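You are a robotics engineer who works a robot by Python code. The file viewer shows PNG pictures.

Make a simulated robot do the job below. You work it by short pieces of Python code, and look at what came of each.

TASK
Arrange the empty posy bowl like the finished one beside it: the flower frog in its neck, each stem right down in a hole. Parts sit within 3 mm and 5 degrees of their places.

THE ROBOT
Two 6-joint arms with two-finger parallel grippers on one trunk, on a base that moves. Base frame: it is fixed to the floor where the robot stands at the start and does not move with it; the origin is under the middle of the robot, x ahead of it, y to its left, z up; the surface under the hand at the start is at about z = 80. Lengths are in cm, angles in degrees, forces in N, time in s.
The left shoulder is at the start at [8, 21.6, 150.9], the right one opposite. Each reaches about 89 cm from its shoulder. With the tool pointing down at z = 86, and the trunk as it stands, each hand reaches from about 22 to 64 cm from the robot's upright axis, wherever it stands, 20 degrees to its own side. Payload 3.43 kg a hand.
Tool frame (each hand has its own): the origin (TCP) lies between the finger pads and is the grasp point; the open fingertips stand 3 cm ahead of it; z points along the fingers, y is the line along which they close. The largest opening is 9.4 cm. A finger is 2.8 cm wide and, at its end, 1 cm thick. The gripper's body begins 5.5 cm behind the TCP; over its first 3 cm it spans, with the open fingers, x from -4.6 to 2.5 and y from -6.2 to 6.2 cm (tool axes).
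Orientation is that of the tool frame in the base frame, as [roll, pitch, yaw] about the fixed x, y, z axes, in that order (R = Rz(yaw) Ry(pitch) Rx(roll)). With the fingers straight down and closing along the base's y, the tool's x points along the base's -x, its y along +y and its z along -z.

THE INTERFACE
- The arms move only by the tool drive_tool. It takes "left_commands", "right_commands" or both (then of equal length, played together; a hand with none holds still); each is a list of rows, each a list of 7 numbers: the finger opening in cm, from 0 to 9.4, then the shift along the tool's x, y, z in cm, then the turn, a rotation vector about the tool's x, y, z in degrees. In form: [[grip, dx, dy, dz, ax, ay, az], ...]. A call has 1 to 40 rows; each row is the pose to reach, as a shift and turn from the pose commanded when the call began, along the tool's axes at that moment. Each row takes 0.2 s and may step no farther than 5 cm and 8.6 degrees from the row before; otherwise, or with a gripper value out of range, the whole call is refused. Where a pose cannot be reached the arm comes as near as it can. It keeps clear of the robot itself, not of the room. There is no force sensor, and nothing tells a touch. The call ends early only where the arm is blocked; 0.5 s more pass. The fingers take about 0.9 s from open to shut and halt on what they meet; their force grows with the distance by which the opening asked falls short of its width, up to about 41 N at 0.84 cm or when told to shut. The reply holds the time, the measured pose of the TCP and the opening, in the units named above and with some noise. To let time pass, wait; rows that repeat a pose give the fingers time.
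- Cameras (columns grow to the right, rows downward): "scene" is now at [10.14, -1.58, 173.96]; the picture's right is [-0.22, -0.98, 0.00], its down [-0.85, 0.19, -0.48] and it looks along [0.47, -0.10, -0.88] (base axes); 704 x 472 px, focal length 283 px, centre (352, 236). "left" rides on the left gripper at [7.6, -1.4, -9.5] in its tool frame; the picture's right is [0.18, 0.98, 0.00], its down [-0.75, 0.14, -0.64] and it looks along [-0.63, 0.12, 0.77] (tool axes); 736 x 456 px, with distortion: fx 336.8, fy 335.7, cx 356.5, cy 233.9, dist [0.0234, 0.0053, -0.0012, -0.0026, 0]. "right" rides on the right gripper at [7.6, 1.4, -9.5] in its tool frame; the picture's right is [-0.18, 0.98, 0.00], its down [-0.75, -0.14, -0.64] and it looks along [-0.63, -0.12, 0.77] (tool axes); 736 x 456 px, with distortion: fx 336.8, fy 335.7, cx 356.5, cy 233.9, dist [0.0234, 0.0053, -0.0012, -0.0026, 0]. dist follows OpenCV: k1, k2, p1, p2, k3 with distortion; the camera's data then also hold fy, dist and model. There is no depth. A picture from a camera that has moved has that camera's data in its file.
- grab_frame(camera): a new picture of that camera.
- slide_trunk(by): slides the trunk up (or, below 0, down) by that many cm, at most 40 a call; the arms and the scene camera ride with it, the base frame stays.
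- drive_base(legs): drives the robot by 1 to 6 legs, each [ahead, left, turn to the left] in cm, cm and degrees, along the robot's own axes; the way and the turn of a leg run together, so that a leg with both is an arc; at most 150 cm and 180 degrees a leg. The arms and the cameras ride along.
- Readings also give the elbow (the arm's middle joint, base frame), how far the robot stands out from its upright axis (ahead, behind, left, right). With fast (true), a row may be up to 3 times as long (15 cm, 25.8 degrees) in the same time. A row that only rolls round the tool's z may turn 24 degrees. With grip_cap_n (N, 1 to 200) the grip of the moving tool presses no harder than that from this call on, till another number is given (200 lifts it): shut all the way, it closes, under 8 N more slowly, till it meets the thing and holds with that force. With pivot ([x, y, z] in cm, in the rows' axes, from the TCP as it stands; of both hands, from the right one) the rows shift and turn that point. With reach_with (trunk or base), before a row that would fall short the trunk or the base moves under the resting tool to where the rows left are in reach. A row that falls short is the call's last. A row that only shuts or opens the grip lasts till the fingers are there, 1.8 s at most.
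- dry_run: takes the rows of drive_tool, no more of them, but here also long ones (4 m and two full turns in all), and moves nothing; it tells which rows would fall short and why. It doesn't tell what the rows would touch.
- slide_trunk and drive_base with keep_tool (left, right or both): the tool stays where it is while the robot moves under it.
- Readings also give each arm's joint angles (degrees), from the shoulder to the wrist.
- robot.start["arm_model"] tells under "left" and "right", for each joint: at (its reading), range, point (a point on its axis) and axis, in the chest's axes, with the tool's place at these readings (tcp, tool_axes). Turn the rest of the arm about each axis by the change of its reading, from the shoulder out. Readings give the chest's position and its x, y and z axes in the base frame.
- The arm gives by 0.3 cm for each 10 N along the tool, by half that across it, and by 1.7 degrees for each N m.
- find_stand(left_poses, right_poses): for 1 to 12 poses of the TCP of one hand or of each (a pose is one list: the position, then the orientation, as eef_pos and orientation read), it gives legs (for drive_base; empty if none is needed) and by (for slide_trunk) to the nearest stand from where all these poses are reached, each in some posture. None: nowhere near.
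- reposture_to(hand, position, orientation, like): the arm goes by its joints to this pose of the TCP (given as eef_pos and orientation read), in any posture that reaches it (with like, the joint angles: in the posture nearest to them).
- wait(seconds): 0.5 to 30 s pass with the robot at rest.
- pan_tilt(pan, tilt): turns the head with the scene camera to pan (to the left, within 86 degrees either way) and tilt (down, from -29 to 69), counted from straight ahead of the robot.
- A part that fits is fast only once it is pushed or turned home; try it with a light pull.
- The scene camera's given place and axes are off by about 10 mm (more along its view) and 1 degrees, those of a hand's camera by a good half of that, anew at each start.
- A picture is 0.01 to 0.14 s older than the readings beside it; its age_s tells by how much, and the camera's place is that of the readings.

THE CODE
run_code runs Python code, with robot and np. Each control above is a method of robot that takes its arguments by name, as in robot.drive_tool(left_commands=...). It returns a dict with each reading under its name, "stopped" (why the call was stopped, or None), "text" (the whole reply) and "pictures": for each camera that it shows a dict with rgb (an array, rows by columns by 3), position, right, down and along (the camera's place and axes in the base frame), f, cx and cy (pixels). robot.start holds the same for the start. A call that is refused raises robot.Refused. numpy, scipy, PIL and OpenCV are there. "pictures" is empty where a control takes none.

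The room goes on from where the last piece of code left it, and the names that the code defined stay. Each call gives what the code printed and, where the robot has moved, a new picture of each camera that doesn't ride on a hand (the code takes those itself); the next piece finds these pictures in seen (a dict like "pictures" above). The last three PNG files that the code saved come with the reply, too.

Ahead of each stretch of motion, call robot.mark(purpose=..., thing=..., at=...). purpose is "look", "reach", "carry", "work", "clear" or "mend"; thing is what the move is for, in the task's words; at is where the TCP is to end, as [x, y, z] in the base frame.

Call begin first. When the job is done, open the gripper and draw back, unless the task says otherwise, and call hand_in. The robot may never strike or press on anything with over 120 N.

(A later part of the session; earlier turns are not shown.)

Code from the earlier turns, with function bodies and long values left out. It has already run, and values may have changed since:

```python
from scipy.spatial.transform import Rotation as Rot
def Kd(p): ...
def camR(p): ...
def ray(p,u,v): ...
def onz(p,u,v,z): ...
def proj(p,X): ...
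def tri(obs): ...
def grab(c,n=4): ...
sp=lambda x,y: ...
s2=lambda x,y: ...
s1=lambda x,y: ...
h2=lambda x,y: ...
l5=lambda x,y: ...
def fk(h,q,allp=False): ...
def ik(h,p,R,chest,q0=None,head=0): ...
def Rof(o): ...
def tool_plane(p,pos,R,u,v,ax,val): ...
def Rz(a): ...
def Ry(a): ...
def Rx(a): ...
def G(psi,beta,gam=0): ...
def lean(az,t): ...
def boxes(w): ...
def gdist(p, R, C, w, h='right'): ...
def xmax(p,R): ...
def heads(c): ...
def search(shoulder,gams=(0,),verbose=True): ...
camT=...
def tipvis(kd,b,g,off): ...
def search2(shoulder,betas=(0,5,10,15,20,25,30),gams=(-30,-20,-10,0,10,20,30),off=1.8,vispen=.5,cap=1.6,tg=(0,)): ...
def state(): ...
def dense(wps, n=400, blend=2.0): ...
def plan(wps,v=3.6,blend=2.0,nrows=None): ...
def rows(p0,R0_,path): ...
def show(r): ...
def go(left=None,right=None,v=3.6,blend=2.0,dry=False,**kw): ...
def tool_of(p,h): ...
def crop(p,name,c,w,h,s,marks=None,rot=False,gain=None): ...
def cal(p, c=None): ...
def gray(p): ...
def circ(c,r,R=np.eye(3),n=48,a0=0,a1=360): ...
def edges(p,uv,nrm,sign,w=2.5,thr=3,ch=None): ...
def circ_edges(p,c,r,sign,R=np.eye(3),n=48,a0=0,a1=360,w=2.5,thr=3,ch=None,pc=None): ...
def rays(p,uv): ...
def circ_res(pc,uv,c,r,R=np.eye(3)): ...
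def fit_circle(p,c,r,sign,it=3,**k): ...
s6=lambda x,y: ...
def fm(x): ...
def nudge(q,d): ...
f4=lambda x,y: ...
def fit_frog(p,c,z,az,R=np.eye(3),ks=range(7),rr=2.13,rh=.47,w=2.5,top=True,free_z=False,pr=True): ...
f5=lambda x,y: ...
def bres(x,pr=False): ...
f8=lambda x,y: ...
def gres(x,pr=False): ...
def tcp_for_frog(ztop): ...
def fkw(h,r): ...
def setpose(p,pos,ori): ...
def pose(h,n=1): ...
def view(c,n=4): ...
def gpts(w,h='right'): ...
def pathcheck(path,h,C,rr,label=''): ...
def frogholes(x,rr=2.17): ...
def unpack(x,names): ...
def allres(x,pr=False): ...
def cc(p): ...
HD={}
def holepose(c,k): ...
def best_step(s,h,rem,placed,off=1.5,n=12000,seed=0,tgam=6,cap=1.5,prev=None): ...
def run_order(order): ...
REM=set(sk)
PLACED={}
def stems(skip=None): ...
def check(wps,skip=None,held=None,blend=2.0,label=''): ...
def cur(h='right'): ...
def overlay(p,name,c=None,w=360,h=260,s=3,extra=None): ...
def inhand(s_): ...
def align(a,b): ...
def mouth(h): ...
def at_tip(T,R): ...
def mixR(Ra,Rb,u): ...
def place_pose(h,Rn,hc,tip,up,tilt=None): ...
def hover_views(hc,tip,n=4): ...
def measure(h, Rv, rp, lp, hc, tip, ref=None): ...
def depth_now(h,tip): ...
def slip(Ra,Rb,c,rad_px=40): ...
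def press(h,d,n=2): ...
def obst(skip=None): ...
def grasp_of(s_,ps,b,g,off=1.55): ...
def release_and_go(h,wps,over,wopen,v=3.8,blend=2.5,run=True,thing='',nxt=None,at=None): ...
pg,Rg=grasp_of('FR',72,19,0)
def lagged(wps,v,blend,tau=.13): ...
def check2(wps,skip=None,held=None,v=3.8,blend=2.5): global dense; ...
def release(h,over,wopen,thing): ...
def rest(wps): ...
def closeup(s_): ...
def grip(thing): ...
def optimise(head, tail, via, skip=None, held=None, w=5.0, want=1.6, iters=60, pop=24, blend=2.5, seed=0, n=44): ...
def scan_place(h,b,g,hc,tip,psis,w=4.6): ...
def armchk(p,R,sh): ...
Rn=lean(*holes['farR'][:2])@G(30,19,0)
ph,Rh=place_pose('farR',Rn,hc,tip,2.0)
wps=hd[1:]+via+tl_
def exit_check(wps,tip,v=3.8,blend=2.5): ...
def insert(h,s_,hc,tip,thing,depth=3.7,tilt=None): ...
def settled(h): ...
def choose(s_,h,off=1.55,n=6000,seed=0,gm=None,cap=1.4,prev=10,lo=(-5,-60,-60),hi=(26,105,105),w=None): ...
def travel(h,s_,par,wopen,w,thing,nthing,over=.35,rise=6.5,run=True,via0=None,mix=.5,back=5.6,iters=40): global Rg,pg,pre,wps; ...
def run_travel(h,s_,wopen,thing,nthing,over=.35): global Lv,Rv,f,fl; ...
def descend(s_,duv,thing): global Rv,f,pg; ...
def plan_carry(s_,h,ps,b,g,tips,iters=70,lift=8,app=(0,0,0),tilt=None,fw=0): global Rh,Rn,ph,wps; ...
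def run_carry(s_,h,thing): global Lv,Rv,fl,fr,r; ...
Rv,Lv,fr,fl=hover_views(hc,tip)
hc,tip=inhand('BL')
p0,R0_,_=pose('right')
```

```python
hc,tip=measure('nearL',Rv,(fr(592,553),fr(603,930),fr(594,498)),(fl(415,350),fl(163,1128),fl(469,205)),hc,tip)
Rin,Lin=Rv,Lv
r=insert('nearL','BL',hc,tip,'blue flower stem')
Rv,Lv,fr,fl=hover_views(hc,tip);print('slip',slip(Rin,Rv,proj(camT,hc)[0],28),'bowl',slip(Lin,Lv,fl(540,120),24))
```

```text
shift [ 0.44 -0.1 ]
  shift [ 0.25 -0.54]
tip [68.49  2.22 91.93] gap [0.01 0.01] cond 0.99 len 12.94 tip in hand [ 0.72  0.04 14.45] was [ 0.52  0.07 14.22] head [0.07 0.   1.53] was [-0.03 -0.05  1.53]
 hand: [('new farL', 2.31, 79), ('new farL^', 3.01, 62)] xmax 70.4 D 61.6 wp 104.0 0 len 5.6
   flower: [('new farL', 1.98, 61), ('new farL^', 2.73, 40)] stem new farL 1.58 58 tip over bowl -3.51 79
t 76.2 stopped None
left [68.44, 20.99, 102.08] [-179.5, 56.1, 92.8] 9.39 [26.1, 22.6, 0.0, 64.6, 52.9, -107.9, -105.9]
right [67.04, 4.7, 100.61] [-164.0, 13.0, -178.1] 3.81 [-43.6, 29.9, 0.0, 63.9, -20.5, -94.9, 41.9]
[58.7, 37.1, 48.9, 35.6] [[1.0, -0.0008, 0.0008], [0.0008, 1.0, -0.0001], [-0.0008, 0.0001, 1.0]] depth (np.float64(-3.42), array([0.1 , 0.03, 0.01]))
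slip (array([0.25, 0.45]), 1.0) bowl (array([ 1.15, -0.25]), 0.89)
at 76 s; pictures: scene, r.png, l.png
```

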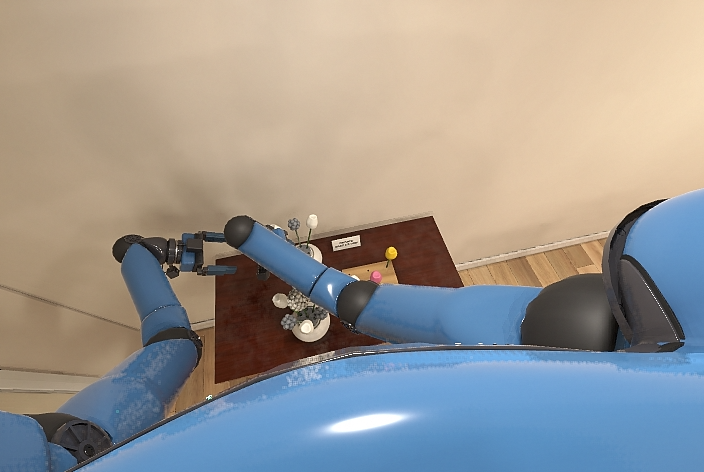

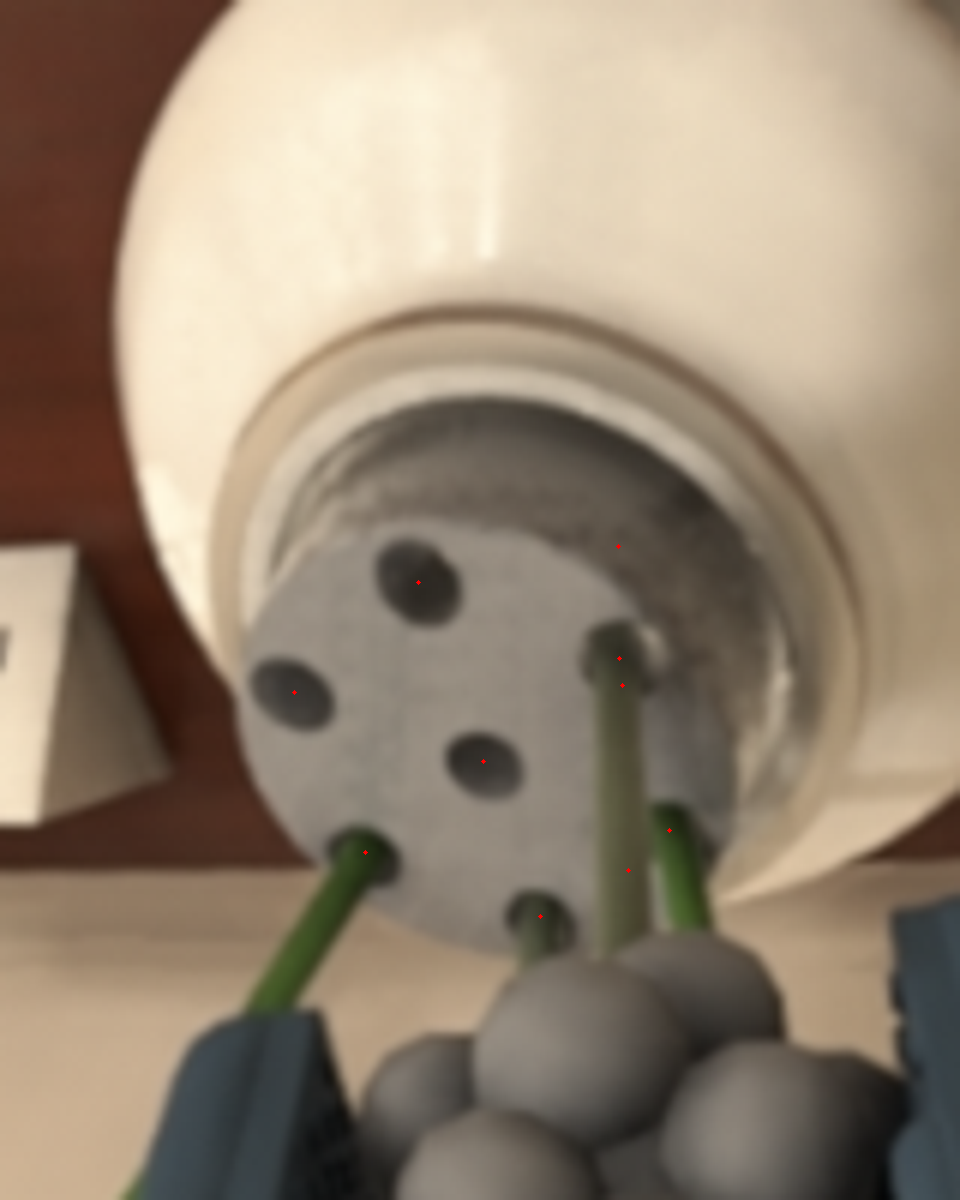

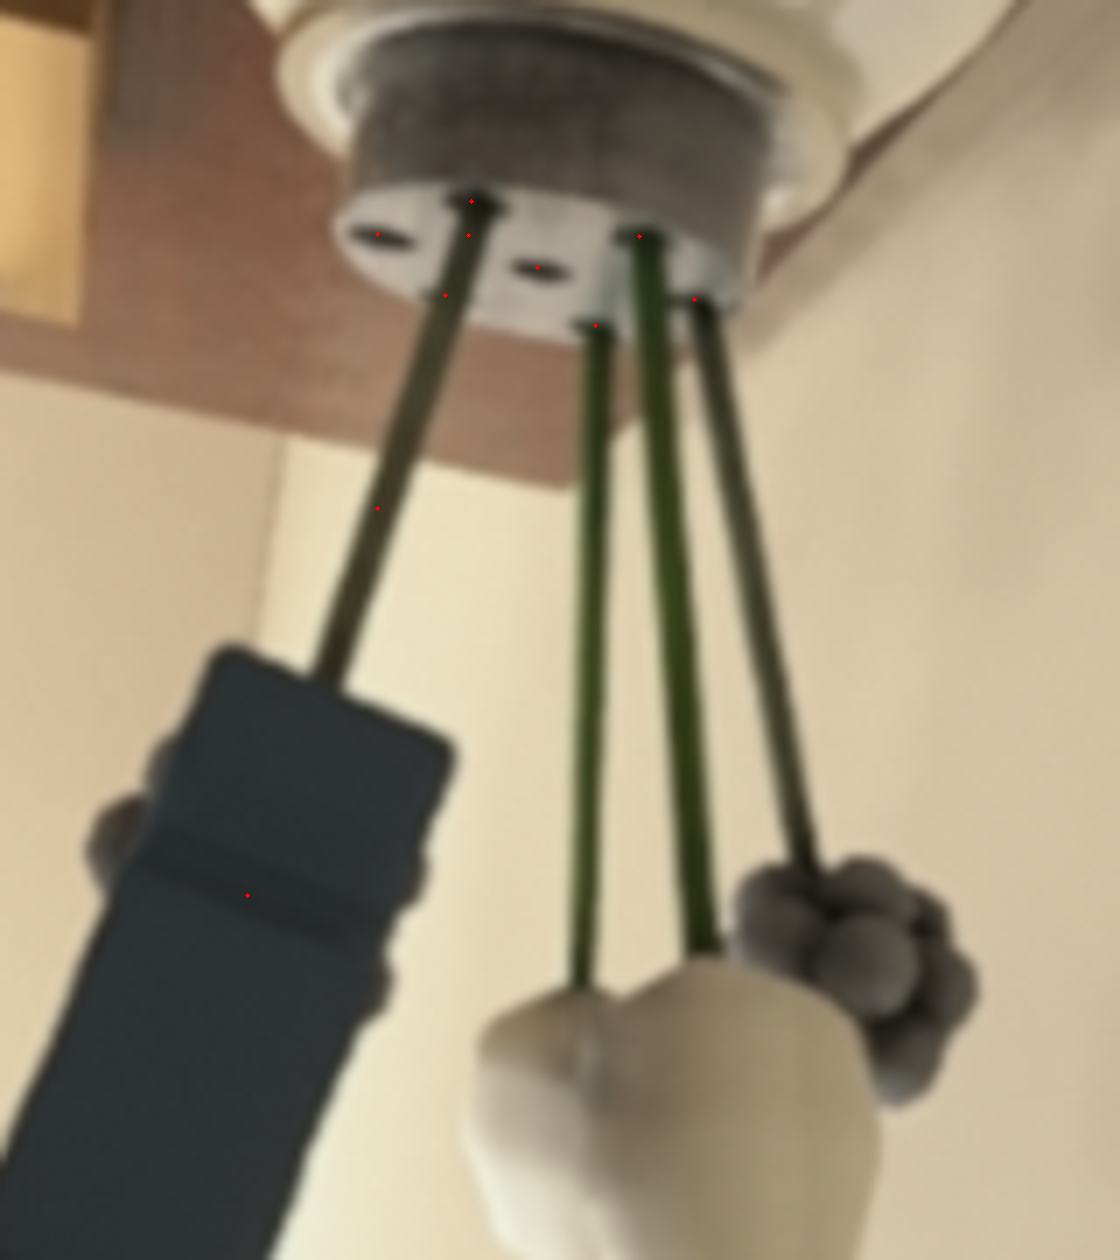

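```python
PLACED['nearL']=settled('nearL')
dest={'FM':'c','ML':'near','FL':'nearR'};keep=(set(REM),dict(PLACED))
for order in (('FM','ML','FL'),('ML','FM','FL'),('ML','FL','FM'),('FM','FL','ML')):
    print(order)
    for s_ in order:
        choose(s_,dest[s_],prev=0,cap=1.8,n=5000);REM.discard(s_);PLACED[dest[s_]]=settled(dest[s_])
    REM=set(keep[0]);PLACED=dict(keep[1])
```

```text
('FM', 'ML', 'FL')
FM c (array([15.,  6., 30., 20.]), np.float64(1.8), np.float64(1.98), np.float64(17.0))
ML near (array([10.,  0., 49., 42.]), np.float64(1.33), np.float64(1.4), np.float64(58.0))
FL nearR (array([  9.,  14., -13., -26.]), np.float64(3.49), np.float64(1.48), np.float64(85.0))
('ML', 'FM', 'FL')
ML near (array([ 7., -6., -0., 71.]), np.float64(1.34), np.float64(2.51), np.float64(69.0))
FM c (array([15.,  6., 30., 20.]), np.float64(1.8), np.float64(1.98), np.float64(17.0))
FL nearR (array([  9.,  14., -13., -26.]), np.float64(3.49), np.float64(1.48), np.float64(85.0))
('ML', 'FL', 'FM')
ML near (array([ 7., -6., -0., 71.]), np.float64(1.34), np.float64(2.51), np.float64(69.0))
FL nearR (array([ -5., -11.,  73., -23.]), np.float64(1.66), np.float64(1.63), np.float64(114.0))
FM c (array([15.,  6., 30., 20.]), np.float64(1.8), np.float64(1.98), np.float64(17.0))
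('FM', 'FL', 'ML')
FM c (array([15.,  6., 30., 20.]), np.float64(1.8), np.float64(1.98), np.float64(17.0))
FL nearR (array([23., -0.,  5., 23.]), np.float64(2.88), np.float64(1.52), np.float64(25.0))
ML near (array([10., -6., -0., 92.]), np.float64(1.34), np.float64(1.01), np.float64(58.0))
at 76 s; pictures: none, as the robot has not moved
```

```python
PLACED['nearL']=pose('right')[0]+pose('right')[1]@hc
w=7.3;travel('nearL','FM',(15,6,25),5.1,w,'','',back=5.8,mix=.4,via0=[(np.array([60,-4,112.]),G(5,20,-5),6),(np.array([52,-16,112.]),G(20,24,3),7.3)],iters=60)
print([(a[0].round(1),a[1][:,2].round(2)) for a in wps])
```

```text
descent hand: [('MM^', 3.19, 79), ('MM', 3.92, 79)] xmax 51.9 D 34.8 wp 109.4 0 len 5.7
cost 68.3 [array([ 62.3,   2.7, 110. ]), array([ 48.8, -19.6, 110.3])]
ideal hand: [('new nearL', 0.54, 2), ('new farL', 2.47, 0)] xmax 70.4 D 61.6 wp 111.8 76 len 44.3
lag   hand: [('new nearL', 0.54, 8), ('new farL', 2.47, 0)] xmax 70.4 D 61.6 wp 111.0 66 len 3.2
every row is in reach
[(array([ 65.7,   6.4, 106.7]), array([ 0.23, -0.27, -0.94])), (array([ 62.3,   2.7, 110. ]), array([ 0.3 , -0.13, -0.94])), (array([ 48.8, -19.6, 110.3]), array([ 0.17,  0.32, -0.93])), (array([ 45.8, -21.7, 109.5]), array([ 0.19,  0.2 , -0.96])), (array([ 46. , -21.4, 107.6]), array([ 0.19,  0.2 , -0.96]))]
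at 76 s; pictures: scene
```

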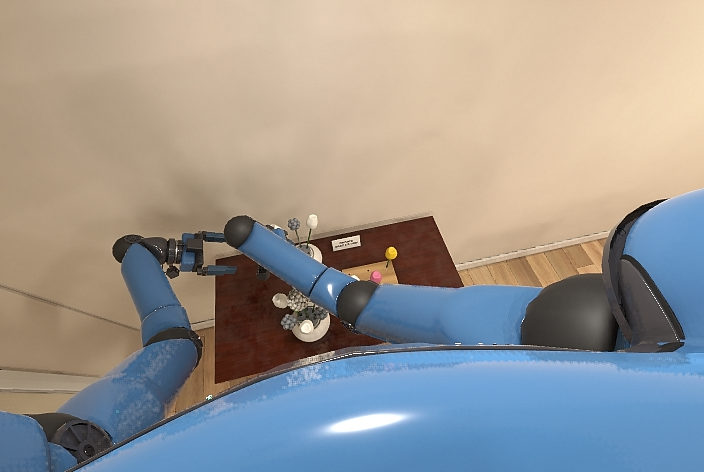

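```python
PLACED['nearL']=settled('nearL')
run_travel('nearL','FM',5.1,'blue flower stem','white ball flower stem',over=.35)
```

```text
t 77.0 stopped None
left [68.55, 20.96, 102.1] [-179.4, 56.1, 93.0] 9.39 [26.1, 22.6, 0.0, 64.6, 52.9, -107.9, -105.8]
right [66.91, 4.59, 100.66] [-164.0, 13.0, -178.1] 5.13 [-43.8, 29.8, 0.0, 64.5, -20.6, -95.3, 41.9]
t 80.3 stopped None
left [68.62, 20.95, 102.05] [-179.3, 56.1, 93.1] 9.39 [26.1, 22.6, 0.0, 64.6, 52.9, -107.9, -105.8]
right [46.19, -21.38, 107.65] [173.2, 14.6, -156.4] 7.28 [-2.8, -24.5, 0.0, 141.2, 11.8, -105.0, -17.4]
[ 45.98 -21.41 107.57] [ 46.19 -21.38 107.65]
at 80 s; pictures: scene, r.png, l.png
```

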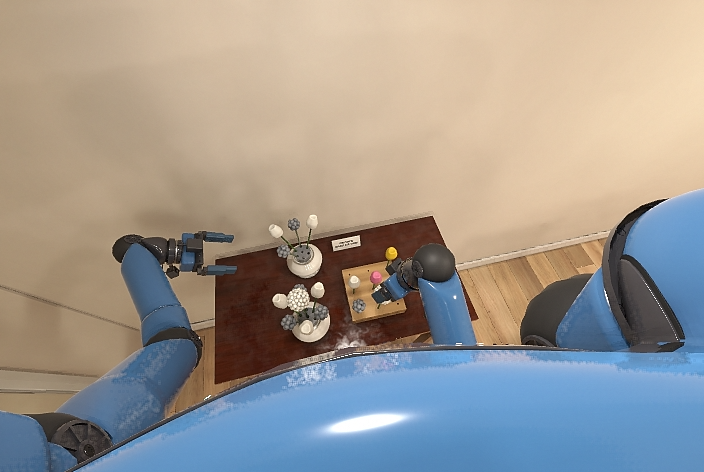

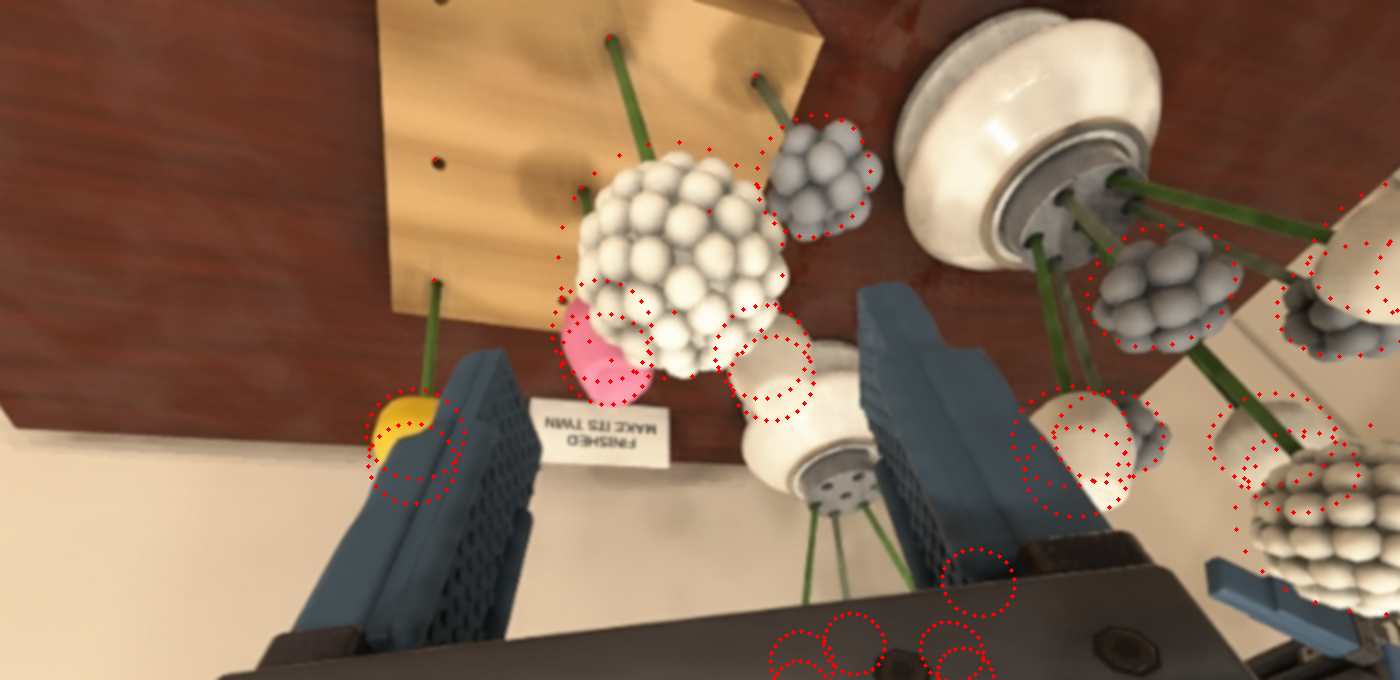

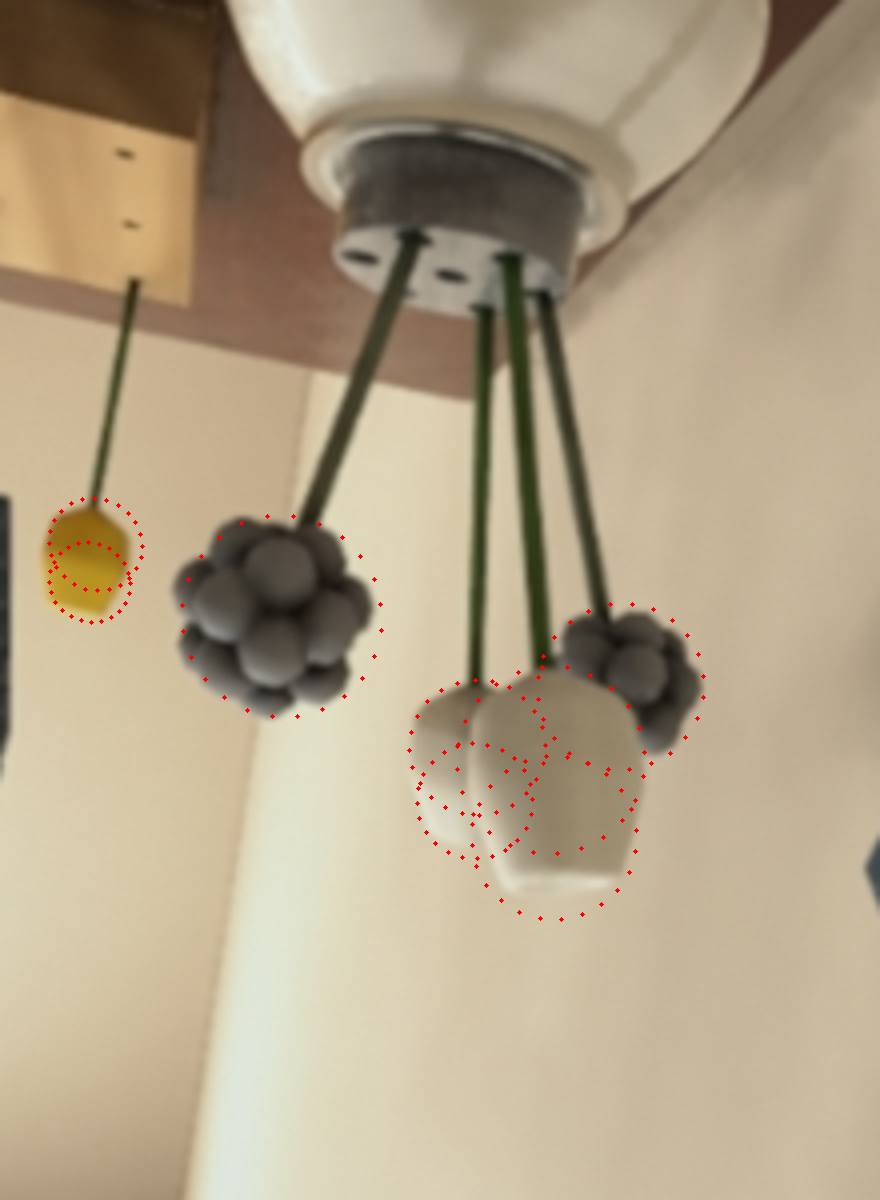

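```python
RF=Rv
HD['FM'][2]+=.15;pg[2]+=.15
descend('FM',(5,1.5),'white ball flower stem')
```

```text
hand: [('MM^', 3.2, 79), ('MM', 3.98, 79)] xmax 51.8 D 34.6 wp 109.0 0 len 5.6
t 81.6 stopped None
left [68.58, 20.96, 102.06] [-179.4, 56.1, 93.0] 9.39 [26.1, 22.6, 0.0, 64.6, 52.9, -107.9, -105.8]
right [46.48, -20.66, 102.03] [174.5, 15.0, -156.6] 7.28 [-6.4, -26.5, 0.0, 132.1, 9.7, -92.7, -16.2]
[ 46.63 -20.46 102.11] [ 46.48 -20.66 102.03]
at 82 s; pictures: scene, r.png
```

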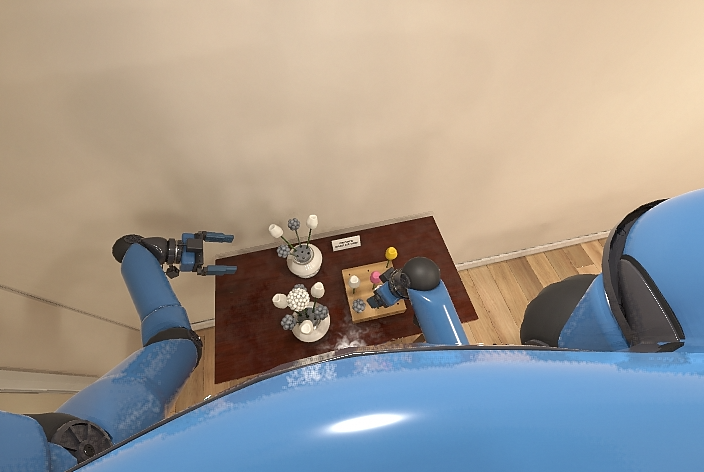

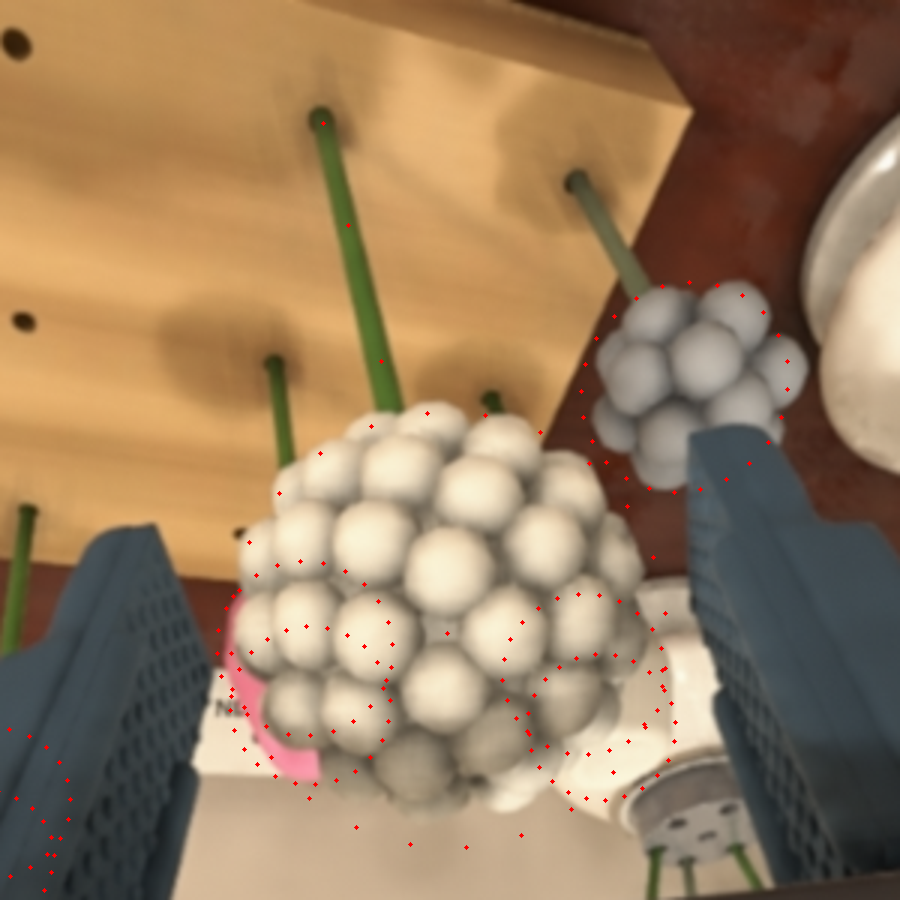

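```python
HD['FM']=HD['FM']+[-.1,-.1,-.2]
grip('white ball flower stem')
Rg0,f=closeup('FM');DEP=3.6
hc,tip=inhand('FM');print(hc,tip);p0,R0_,_=pose('right')
scan_place('c',15,6,hc,tip,range(-10,41,10),w=6.8)
plan_carry('FM','c',20,15,6,[(56,-17,98),(65,-7,98)],app=(-.6,-.4,0),iters=80,lift=7.2,fw=12)
```

```text
t 84.5 stopped None
left [68.58, 20.95, 102.07] [-179.4, 56.1, 93.0] 9.39 [26.1, 22.6, 0.0, 64.6, 52.9, -107.9, -105.8]
right [46.62, -20.53, 102.19] [174.3, 15.1, -156.7] 5.29 [-6.3, -26.4, 0.0, 132.2, 9.8, -93.0, -16.2]
[0.17 0.   1.79] [ 4.59 -2.36 21.07]
-10 clear 2.36 new farR^ xmax [73.8 73.8 73.8 73.8] D 52.9 wp 108.2
0 clear 2.0 new farR^ xmax [73.1 73.1 73.1 73.1] D 52.8 wp 108.0
10 clear 1.88 new farR^ xmax [74.1 74.1 74.1 74.1] D 52.9 wp 108.0
20 clear 1.9 new farR^ xmax [75. 75. 75. 75.] D 53.1 wp 108.4
30 clear 1.84 new farR^ xmax [75.7 75.7 75.7 75.7] D 53.5 wp 109.0
40 clear 1.67 new farR^ xmax [76.3 76.3 76.3 76.3] D 54.0 wp 109.9
cost 112.2 [array([ 58.3, -15.5, 114.7]), array([ 62.9,  -3.8, 119. ])]
ideal hand: [('MM^', 3.3, 0), ('MM', 4.1, 0)] xmax 75.0 D 51.0 wp 111.3 13 len 52.0
   flower: [('MM', 0.6, 18), ('MM^', 0.87, 18)] stem new farR 2.07 79 tip over bowl 0.53 0
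lag   hand: [('MM^', 3.3, 0), ('MM', 4.1, 0)] xmax 75.0 D 51.0 wp 109.9 20 len 3.6
   flower: [('MM', 0.61, 23), ('MM^', 0.9, 24)] stem new farR 2.08 89 tip over bowl 0.53 0
every row is in reach exit [np.float64(0.11), np.float64(0.3)]
[array([ 47.7, -20.3,  87.7]), array([ 64.3, -12.7,  94. ]), array([71.7,  1.2, 99.8]), array([69.5, -0.5, 93.6]), array([70.1, -0.1, 92.1])]
[array([ 0.2 ,  0.19, -0.96]), array([ 0.39,  0.32, -0.86]), array([ 0.48,  0.43, -0.76]), array([ 0.17,  0.18, -0.97]), array([ 0.17,  0.18, -0.97])]
to left hand 17.7
at 84 s; pictures: scene, r.png
```

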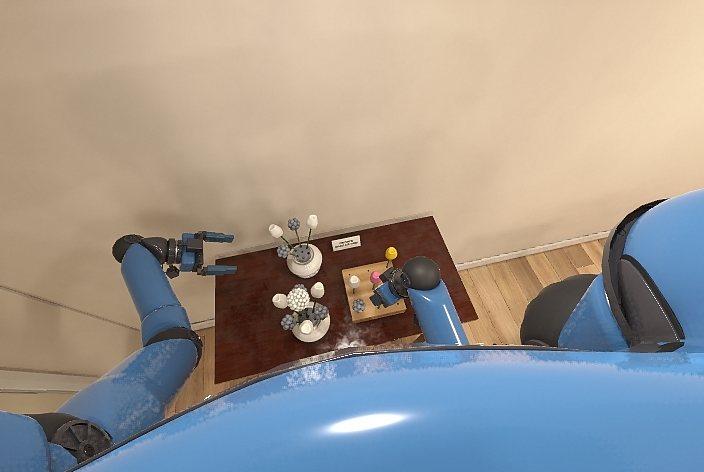

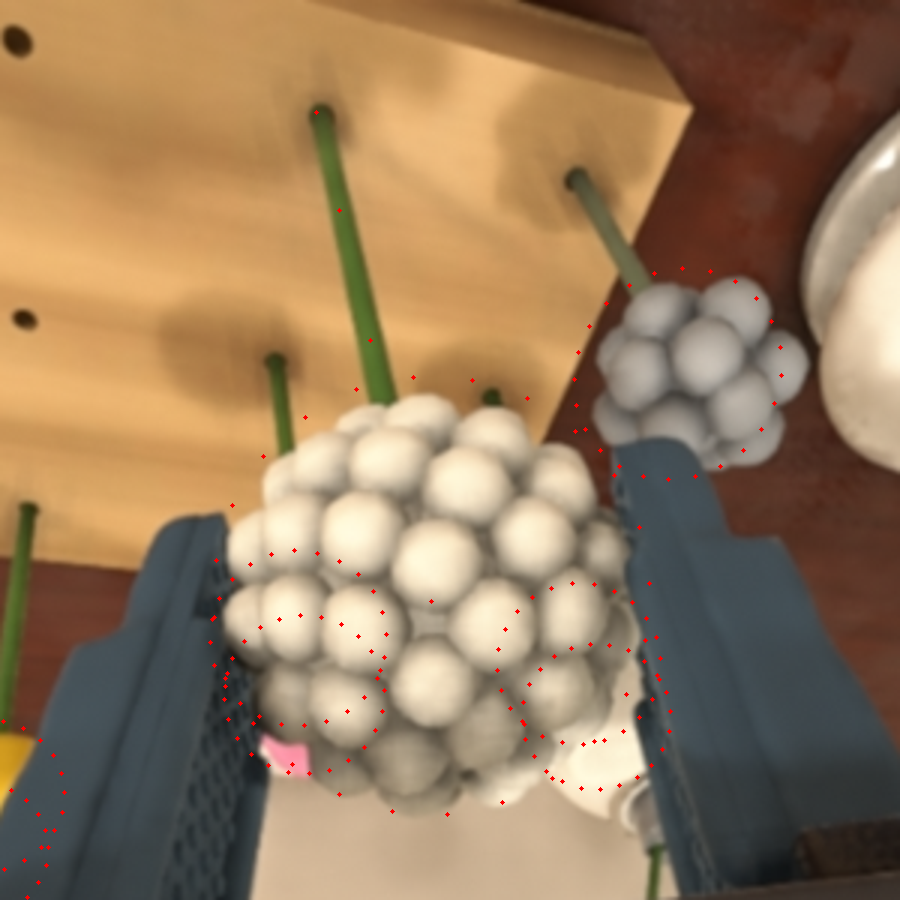

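```python
wps=[(p0+[0,0,7.6],R0_,0),at_tip([53,-26,91.5],Ry(-2)@R0_),at_tip([60.5,-21,94.5],Ry(-5)@mixR(R0_,Rh,.3)),at_tip([66.5,-5,95.5],Ry(-4)@mixR(R0_,Rh,.8))]+wps[-2:]
check2([cur()]+wps,'FM',(hc,tip,2.9));print(go(right=wps,v=3.8,blend=2.5,dry=True),exit_check([cur()]+wps,tip));print([a[0].round(1) for a in wps])
```

```text
ideal hand: [('MM^', 3.3, 0), ('MM', 4.1, 0)] xmax 75.0 D 51.0 wp 119.9 38 len 50.2
   flower: [('MM', 1.78, 30), ('MM^', 1.97, 30)] stem new farR 2.07 79 tip over bowl 0.53 0
lag   hand: [('MM^', 3.3, 0), ('MM', 4.1, 0)] xmax 75.0 D 51.0 wp 119.7 41 len 3.6
   flower: [('MM', 1.51, 34), ('MM^', 1.69, 34)] stem new farR 2.07 89 tip over bowl 0.53 0
right hand would fall short: row 5, 6, 7, 8, 9, 10, 11, 12 (row 5: joint 5 at its end (1 is at the shoulder); short by 0.7 cm and 0.0 degrees; another posture of the arm reaches the last pose; with reach_with the robot looks for a place from which the rows are in reach) [np.float64(0.04), np.float64(0.12)]
[array([ 46.6, -20.5, 109.8]), array([ 51.1, -26.2, 113.1]), array([ 57.8, -21.2, 116. ]), array([ 64.6,  -5.3, 117.1]), array([ 69.3,  -0.7, 115.3]), array([ 69.9,  -0.3, 113.8])]
at 84 s; pictures: scene
```

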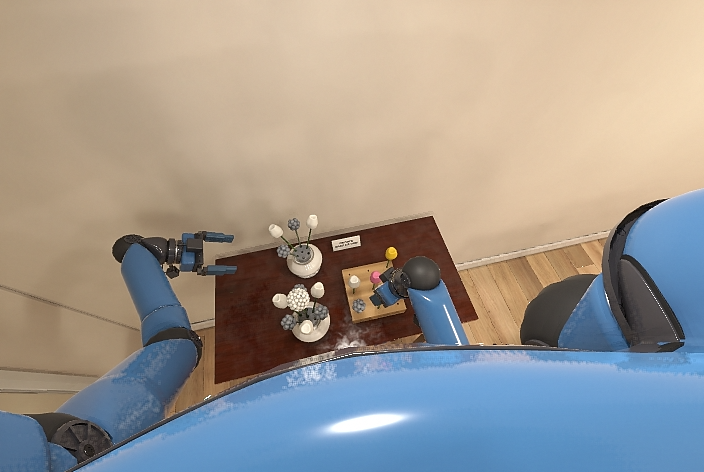

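```python
wps=[(p0+[0,0,7.4],R0_,0),at_tip([53.8,-26.2,89],Ry(-6)@R0_),at_tip([61.5,-21,91.5],Ry(-10)@mixR(R0_,Rh,.3)),at_tip([67,-6,94.2],Ry(-9)@mixR(R0_,Rh,.8))]+wps[-2:]
check2([cur()]+wps,'FM',(hc,tip,2.9));print(go(right=wps,v=3.8,blend=2.5,dry=True),exit_check([cur()]+wps,tip));print([a[0].round(1) for a in wps])
tt,X=lagged([cur()]+wps,3.8,2.5);T=X[:,:3]+Rot.from_quat(X[:,3:7]).apply(tip);print(T[::5].round(1))
```

```text
ideal hand: [('MM^', 3.3, 0), ('MM', 4.1, 0)] xmax 75.0 D 51.0 wp 112.0 14 len 49.4
   flower: [('MM', 1.97, 29), ('MM^', 2.09, 29)] stem new farR 2.07 79 tip over bowl 0.53 0
lag   hand: [('MM^', 3.3, 0), ('MM', 4.1, 0)] xmax 74.9 D 51.0 wp 111.6 70 len 3.6
   flower: [('MM', 1.59, 32), ('MM^', 1.75, 32)] stem new farR 2.07 89 tip over bowl 0.53 0
every row is in reach [np.float64(0.06), np.float64(0.17)]
[array([ 46.6, -20.5, 109.6]), array([ 50.4, -26.4, 110.4]), array([ 56.9, -21.2, 112.7]), array([ 63.3,  -6.3, 115.6]), array([ 69.3,  -0.7, 115.3]), array([ 69.9,  -0.3, 113.8])]
[[ 47.7 -20.3  80.5]
 [ 47.7 -20.3  81. ]
 [ 47.7 -20.3  82.8]
 [ 48.  -20.6  85.5]
 [ 49.4 -22.   87.5]
 [ 52.  -24.   88.5]
 [ 55.  -24.4  89.4]
 [ 58.1 -23.1  90.4]
 [ 60.7 -20.8  91.3]
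 [ 62.4 -18.   92. ]
 [ 63.7 -14.9  92.6]
 [ 64.9 -11.7  93.2]
 [ 66.1  -8.5  93.7]
 [ 67.2  -5.6  93.9]
 [ 68.3  -3.1  93.8]
 [ 69.3  -1.2  93.3]
 [ 69.8  -0.3  92.6]
 [ 70.   -0.1  92.2]]
at 84 s; pictures: scene
```

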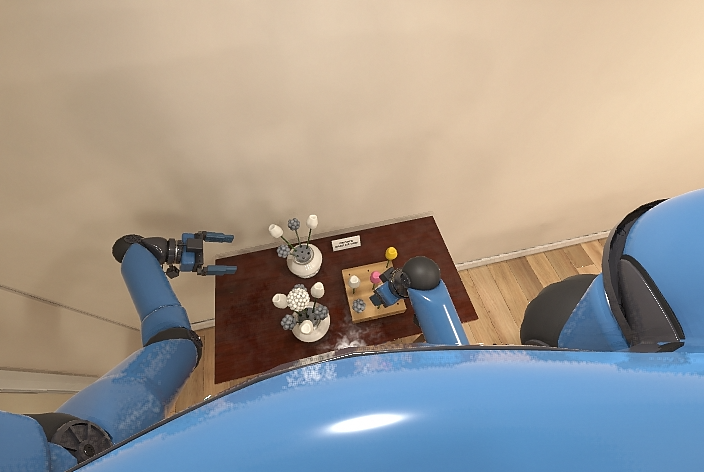

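```python
robot.mark(purpose='carry',thing='white ball flower stem',at=list(place_pose('c',Rn,hc,tip,-3.3)[0]))
r=go(right=wps,v=3.3,blend=2.5);REM.discard('FM');print(r['stands out'],ph)
Rv,Lv,fr,fl=hover_views(hc,tip)
```

```text
t 88.3 stopped None
left [68.6, 21.02, 102.04] [-179.4, 56.1, 93.0] 9.39 [26.1, 22.6, 0.0, 64.6, 52.9, -107.9, -105.8]
right [69.88, -0.28, 113.6] [172.8, 12.6, -161.9] 5.29 [-27.9, 25.8, 0.0, 96.0, 5.2, -108.1, 11.1]
[58.8, 37.1, 48.9, 35.6] [ 69.91  -0.33 113.83]
at 88 s; pictures: scene, r.png, l.png
```

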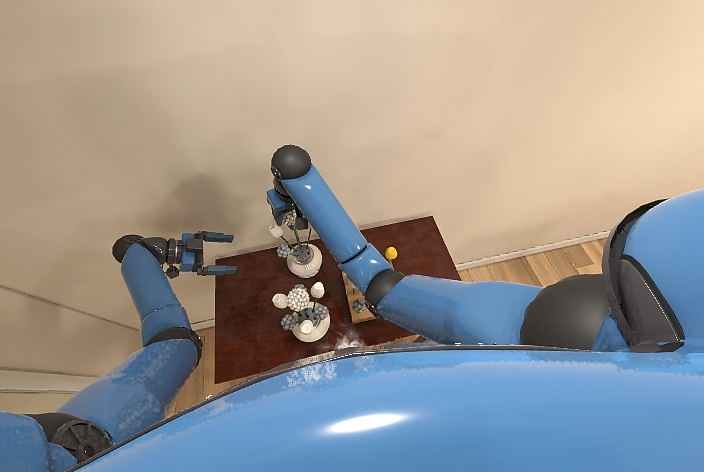

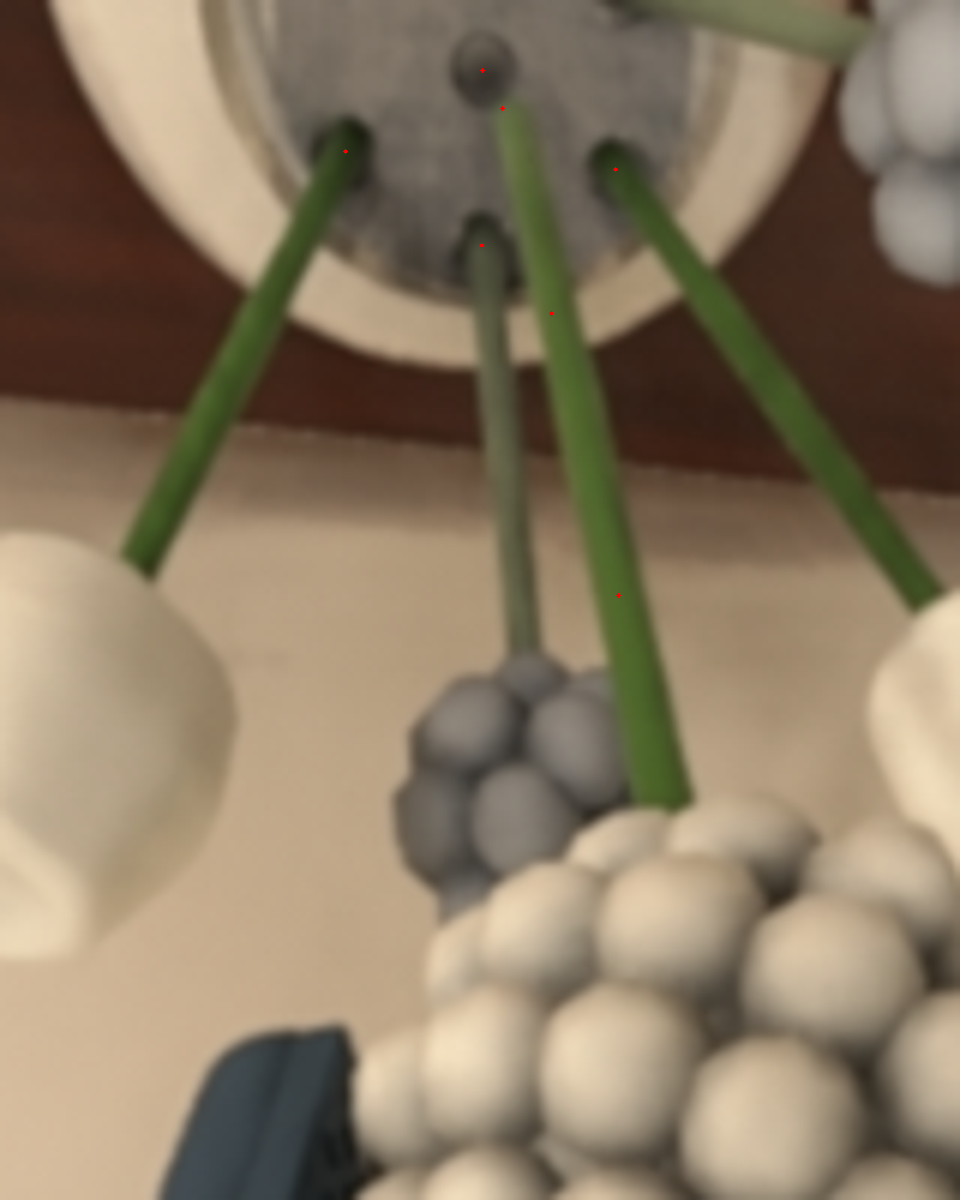

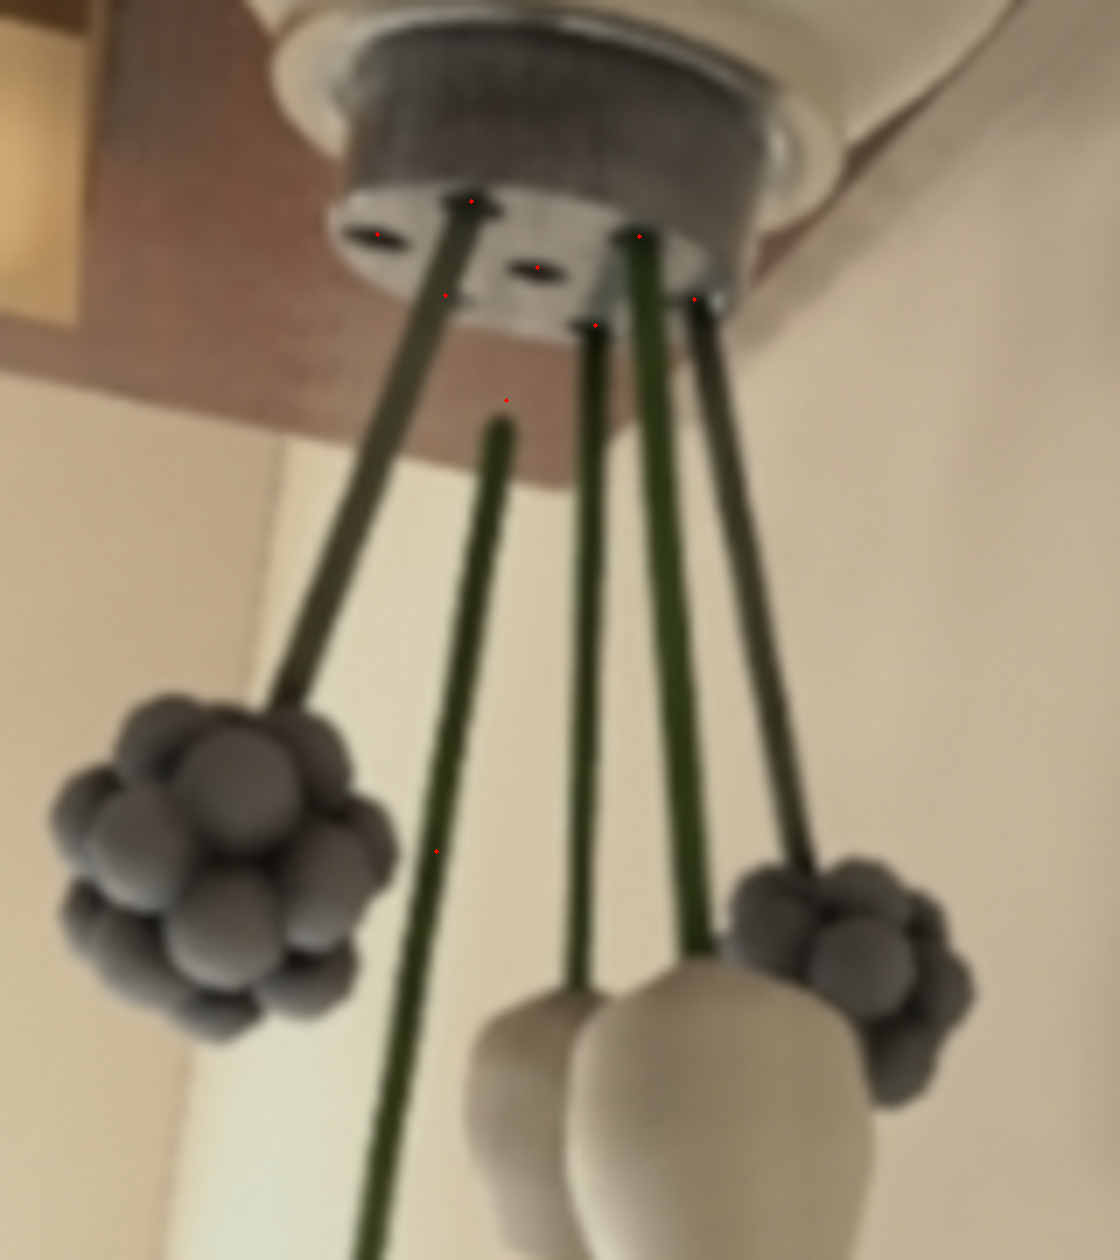

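```python
hc,tip=measure('c',Rv,(fr(513,117),fr(661,795),fr(483,69)),(fl(501,428),fl(368,1255),fl(537,271)),hc,tip)
Rin,Lin=Rv,Lv
r=insert('c','FM',hc,tip,'white ball flower stem',depth=3.65)
Rv,Lv,fr,fl=hover_views(hc,tip);print('slip',slip(Rin,Rv,proj(camT,hc)[0],28),'bowl',slip(Lin,Lv,fl(540,120),24))
```

```text
shift [-0.17  0.1 ]
  shift [-0.07 -0.55]
tip [69.9   0.14 92.04] gap [0.01 0.01] cond 0.98 len 19.78 tip in hand [ 4.56 -2.25 20.95] was [ 4.59 -2.36 21.07] head [ 0.31 -0.08  1.75] was [0.17 0.   1.79]
 hand: [('new farR^', 2.06, 79), ('new farR', 2.63, 79)] xmax 75.1 D 53.5 wp 108.2 0 len 5.6
   flower: [('new nearL', 2.94, 0), ('new farR^', 3.14, 79)] stem new far 1.61 70 tip over bowl -3.65 79
t 90.1 stopped None
left [68.55, 21.03, 102.06] [-179.5, 56.2, 92.8] 9.39 [26.1, 22.6, 0.0, 64.6, 52.9, -107.9, -105.9]
right [70.12, -0.39, 108.44] [173.7, 12.8, -161.6] 5.29 [-28.2, 23.4, 0.0, 90.1, 4.1, -99.8, 10.2]
[58.7, 37.1, 48.9, 35.6] [[1.0, -0.0008, 0.0007], [0.0008, 1.0, 0.0], [-0.0007, 0.0, 1.0]] depth (np.float64(-3.26), array([ 0.25, -0.21,  0.  ]))
slip (array([0.25, 0.45]), 0.99) bowl (array([ 0.55, -0.15]), 0.98)
at 90 s; pictures: scene, r.png, l.png
```

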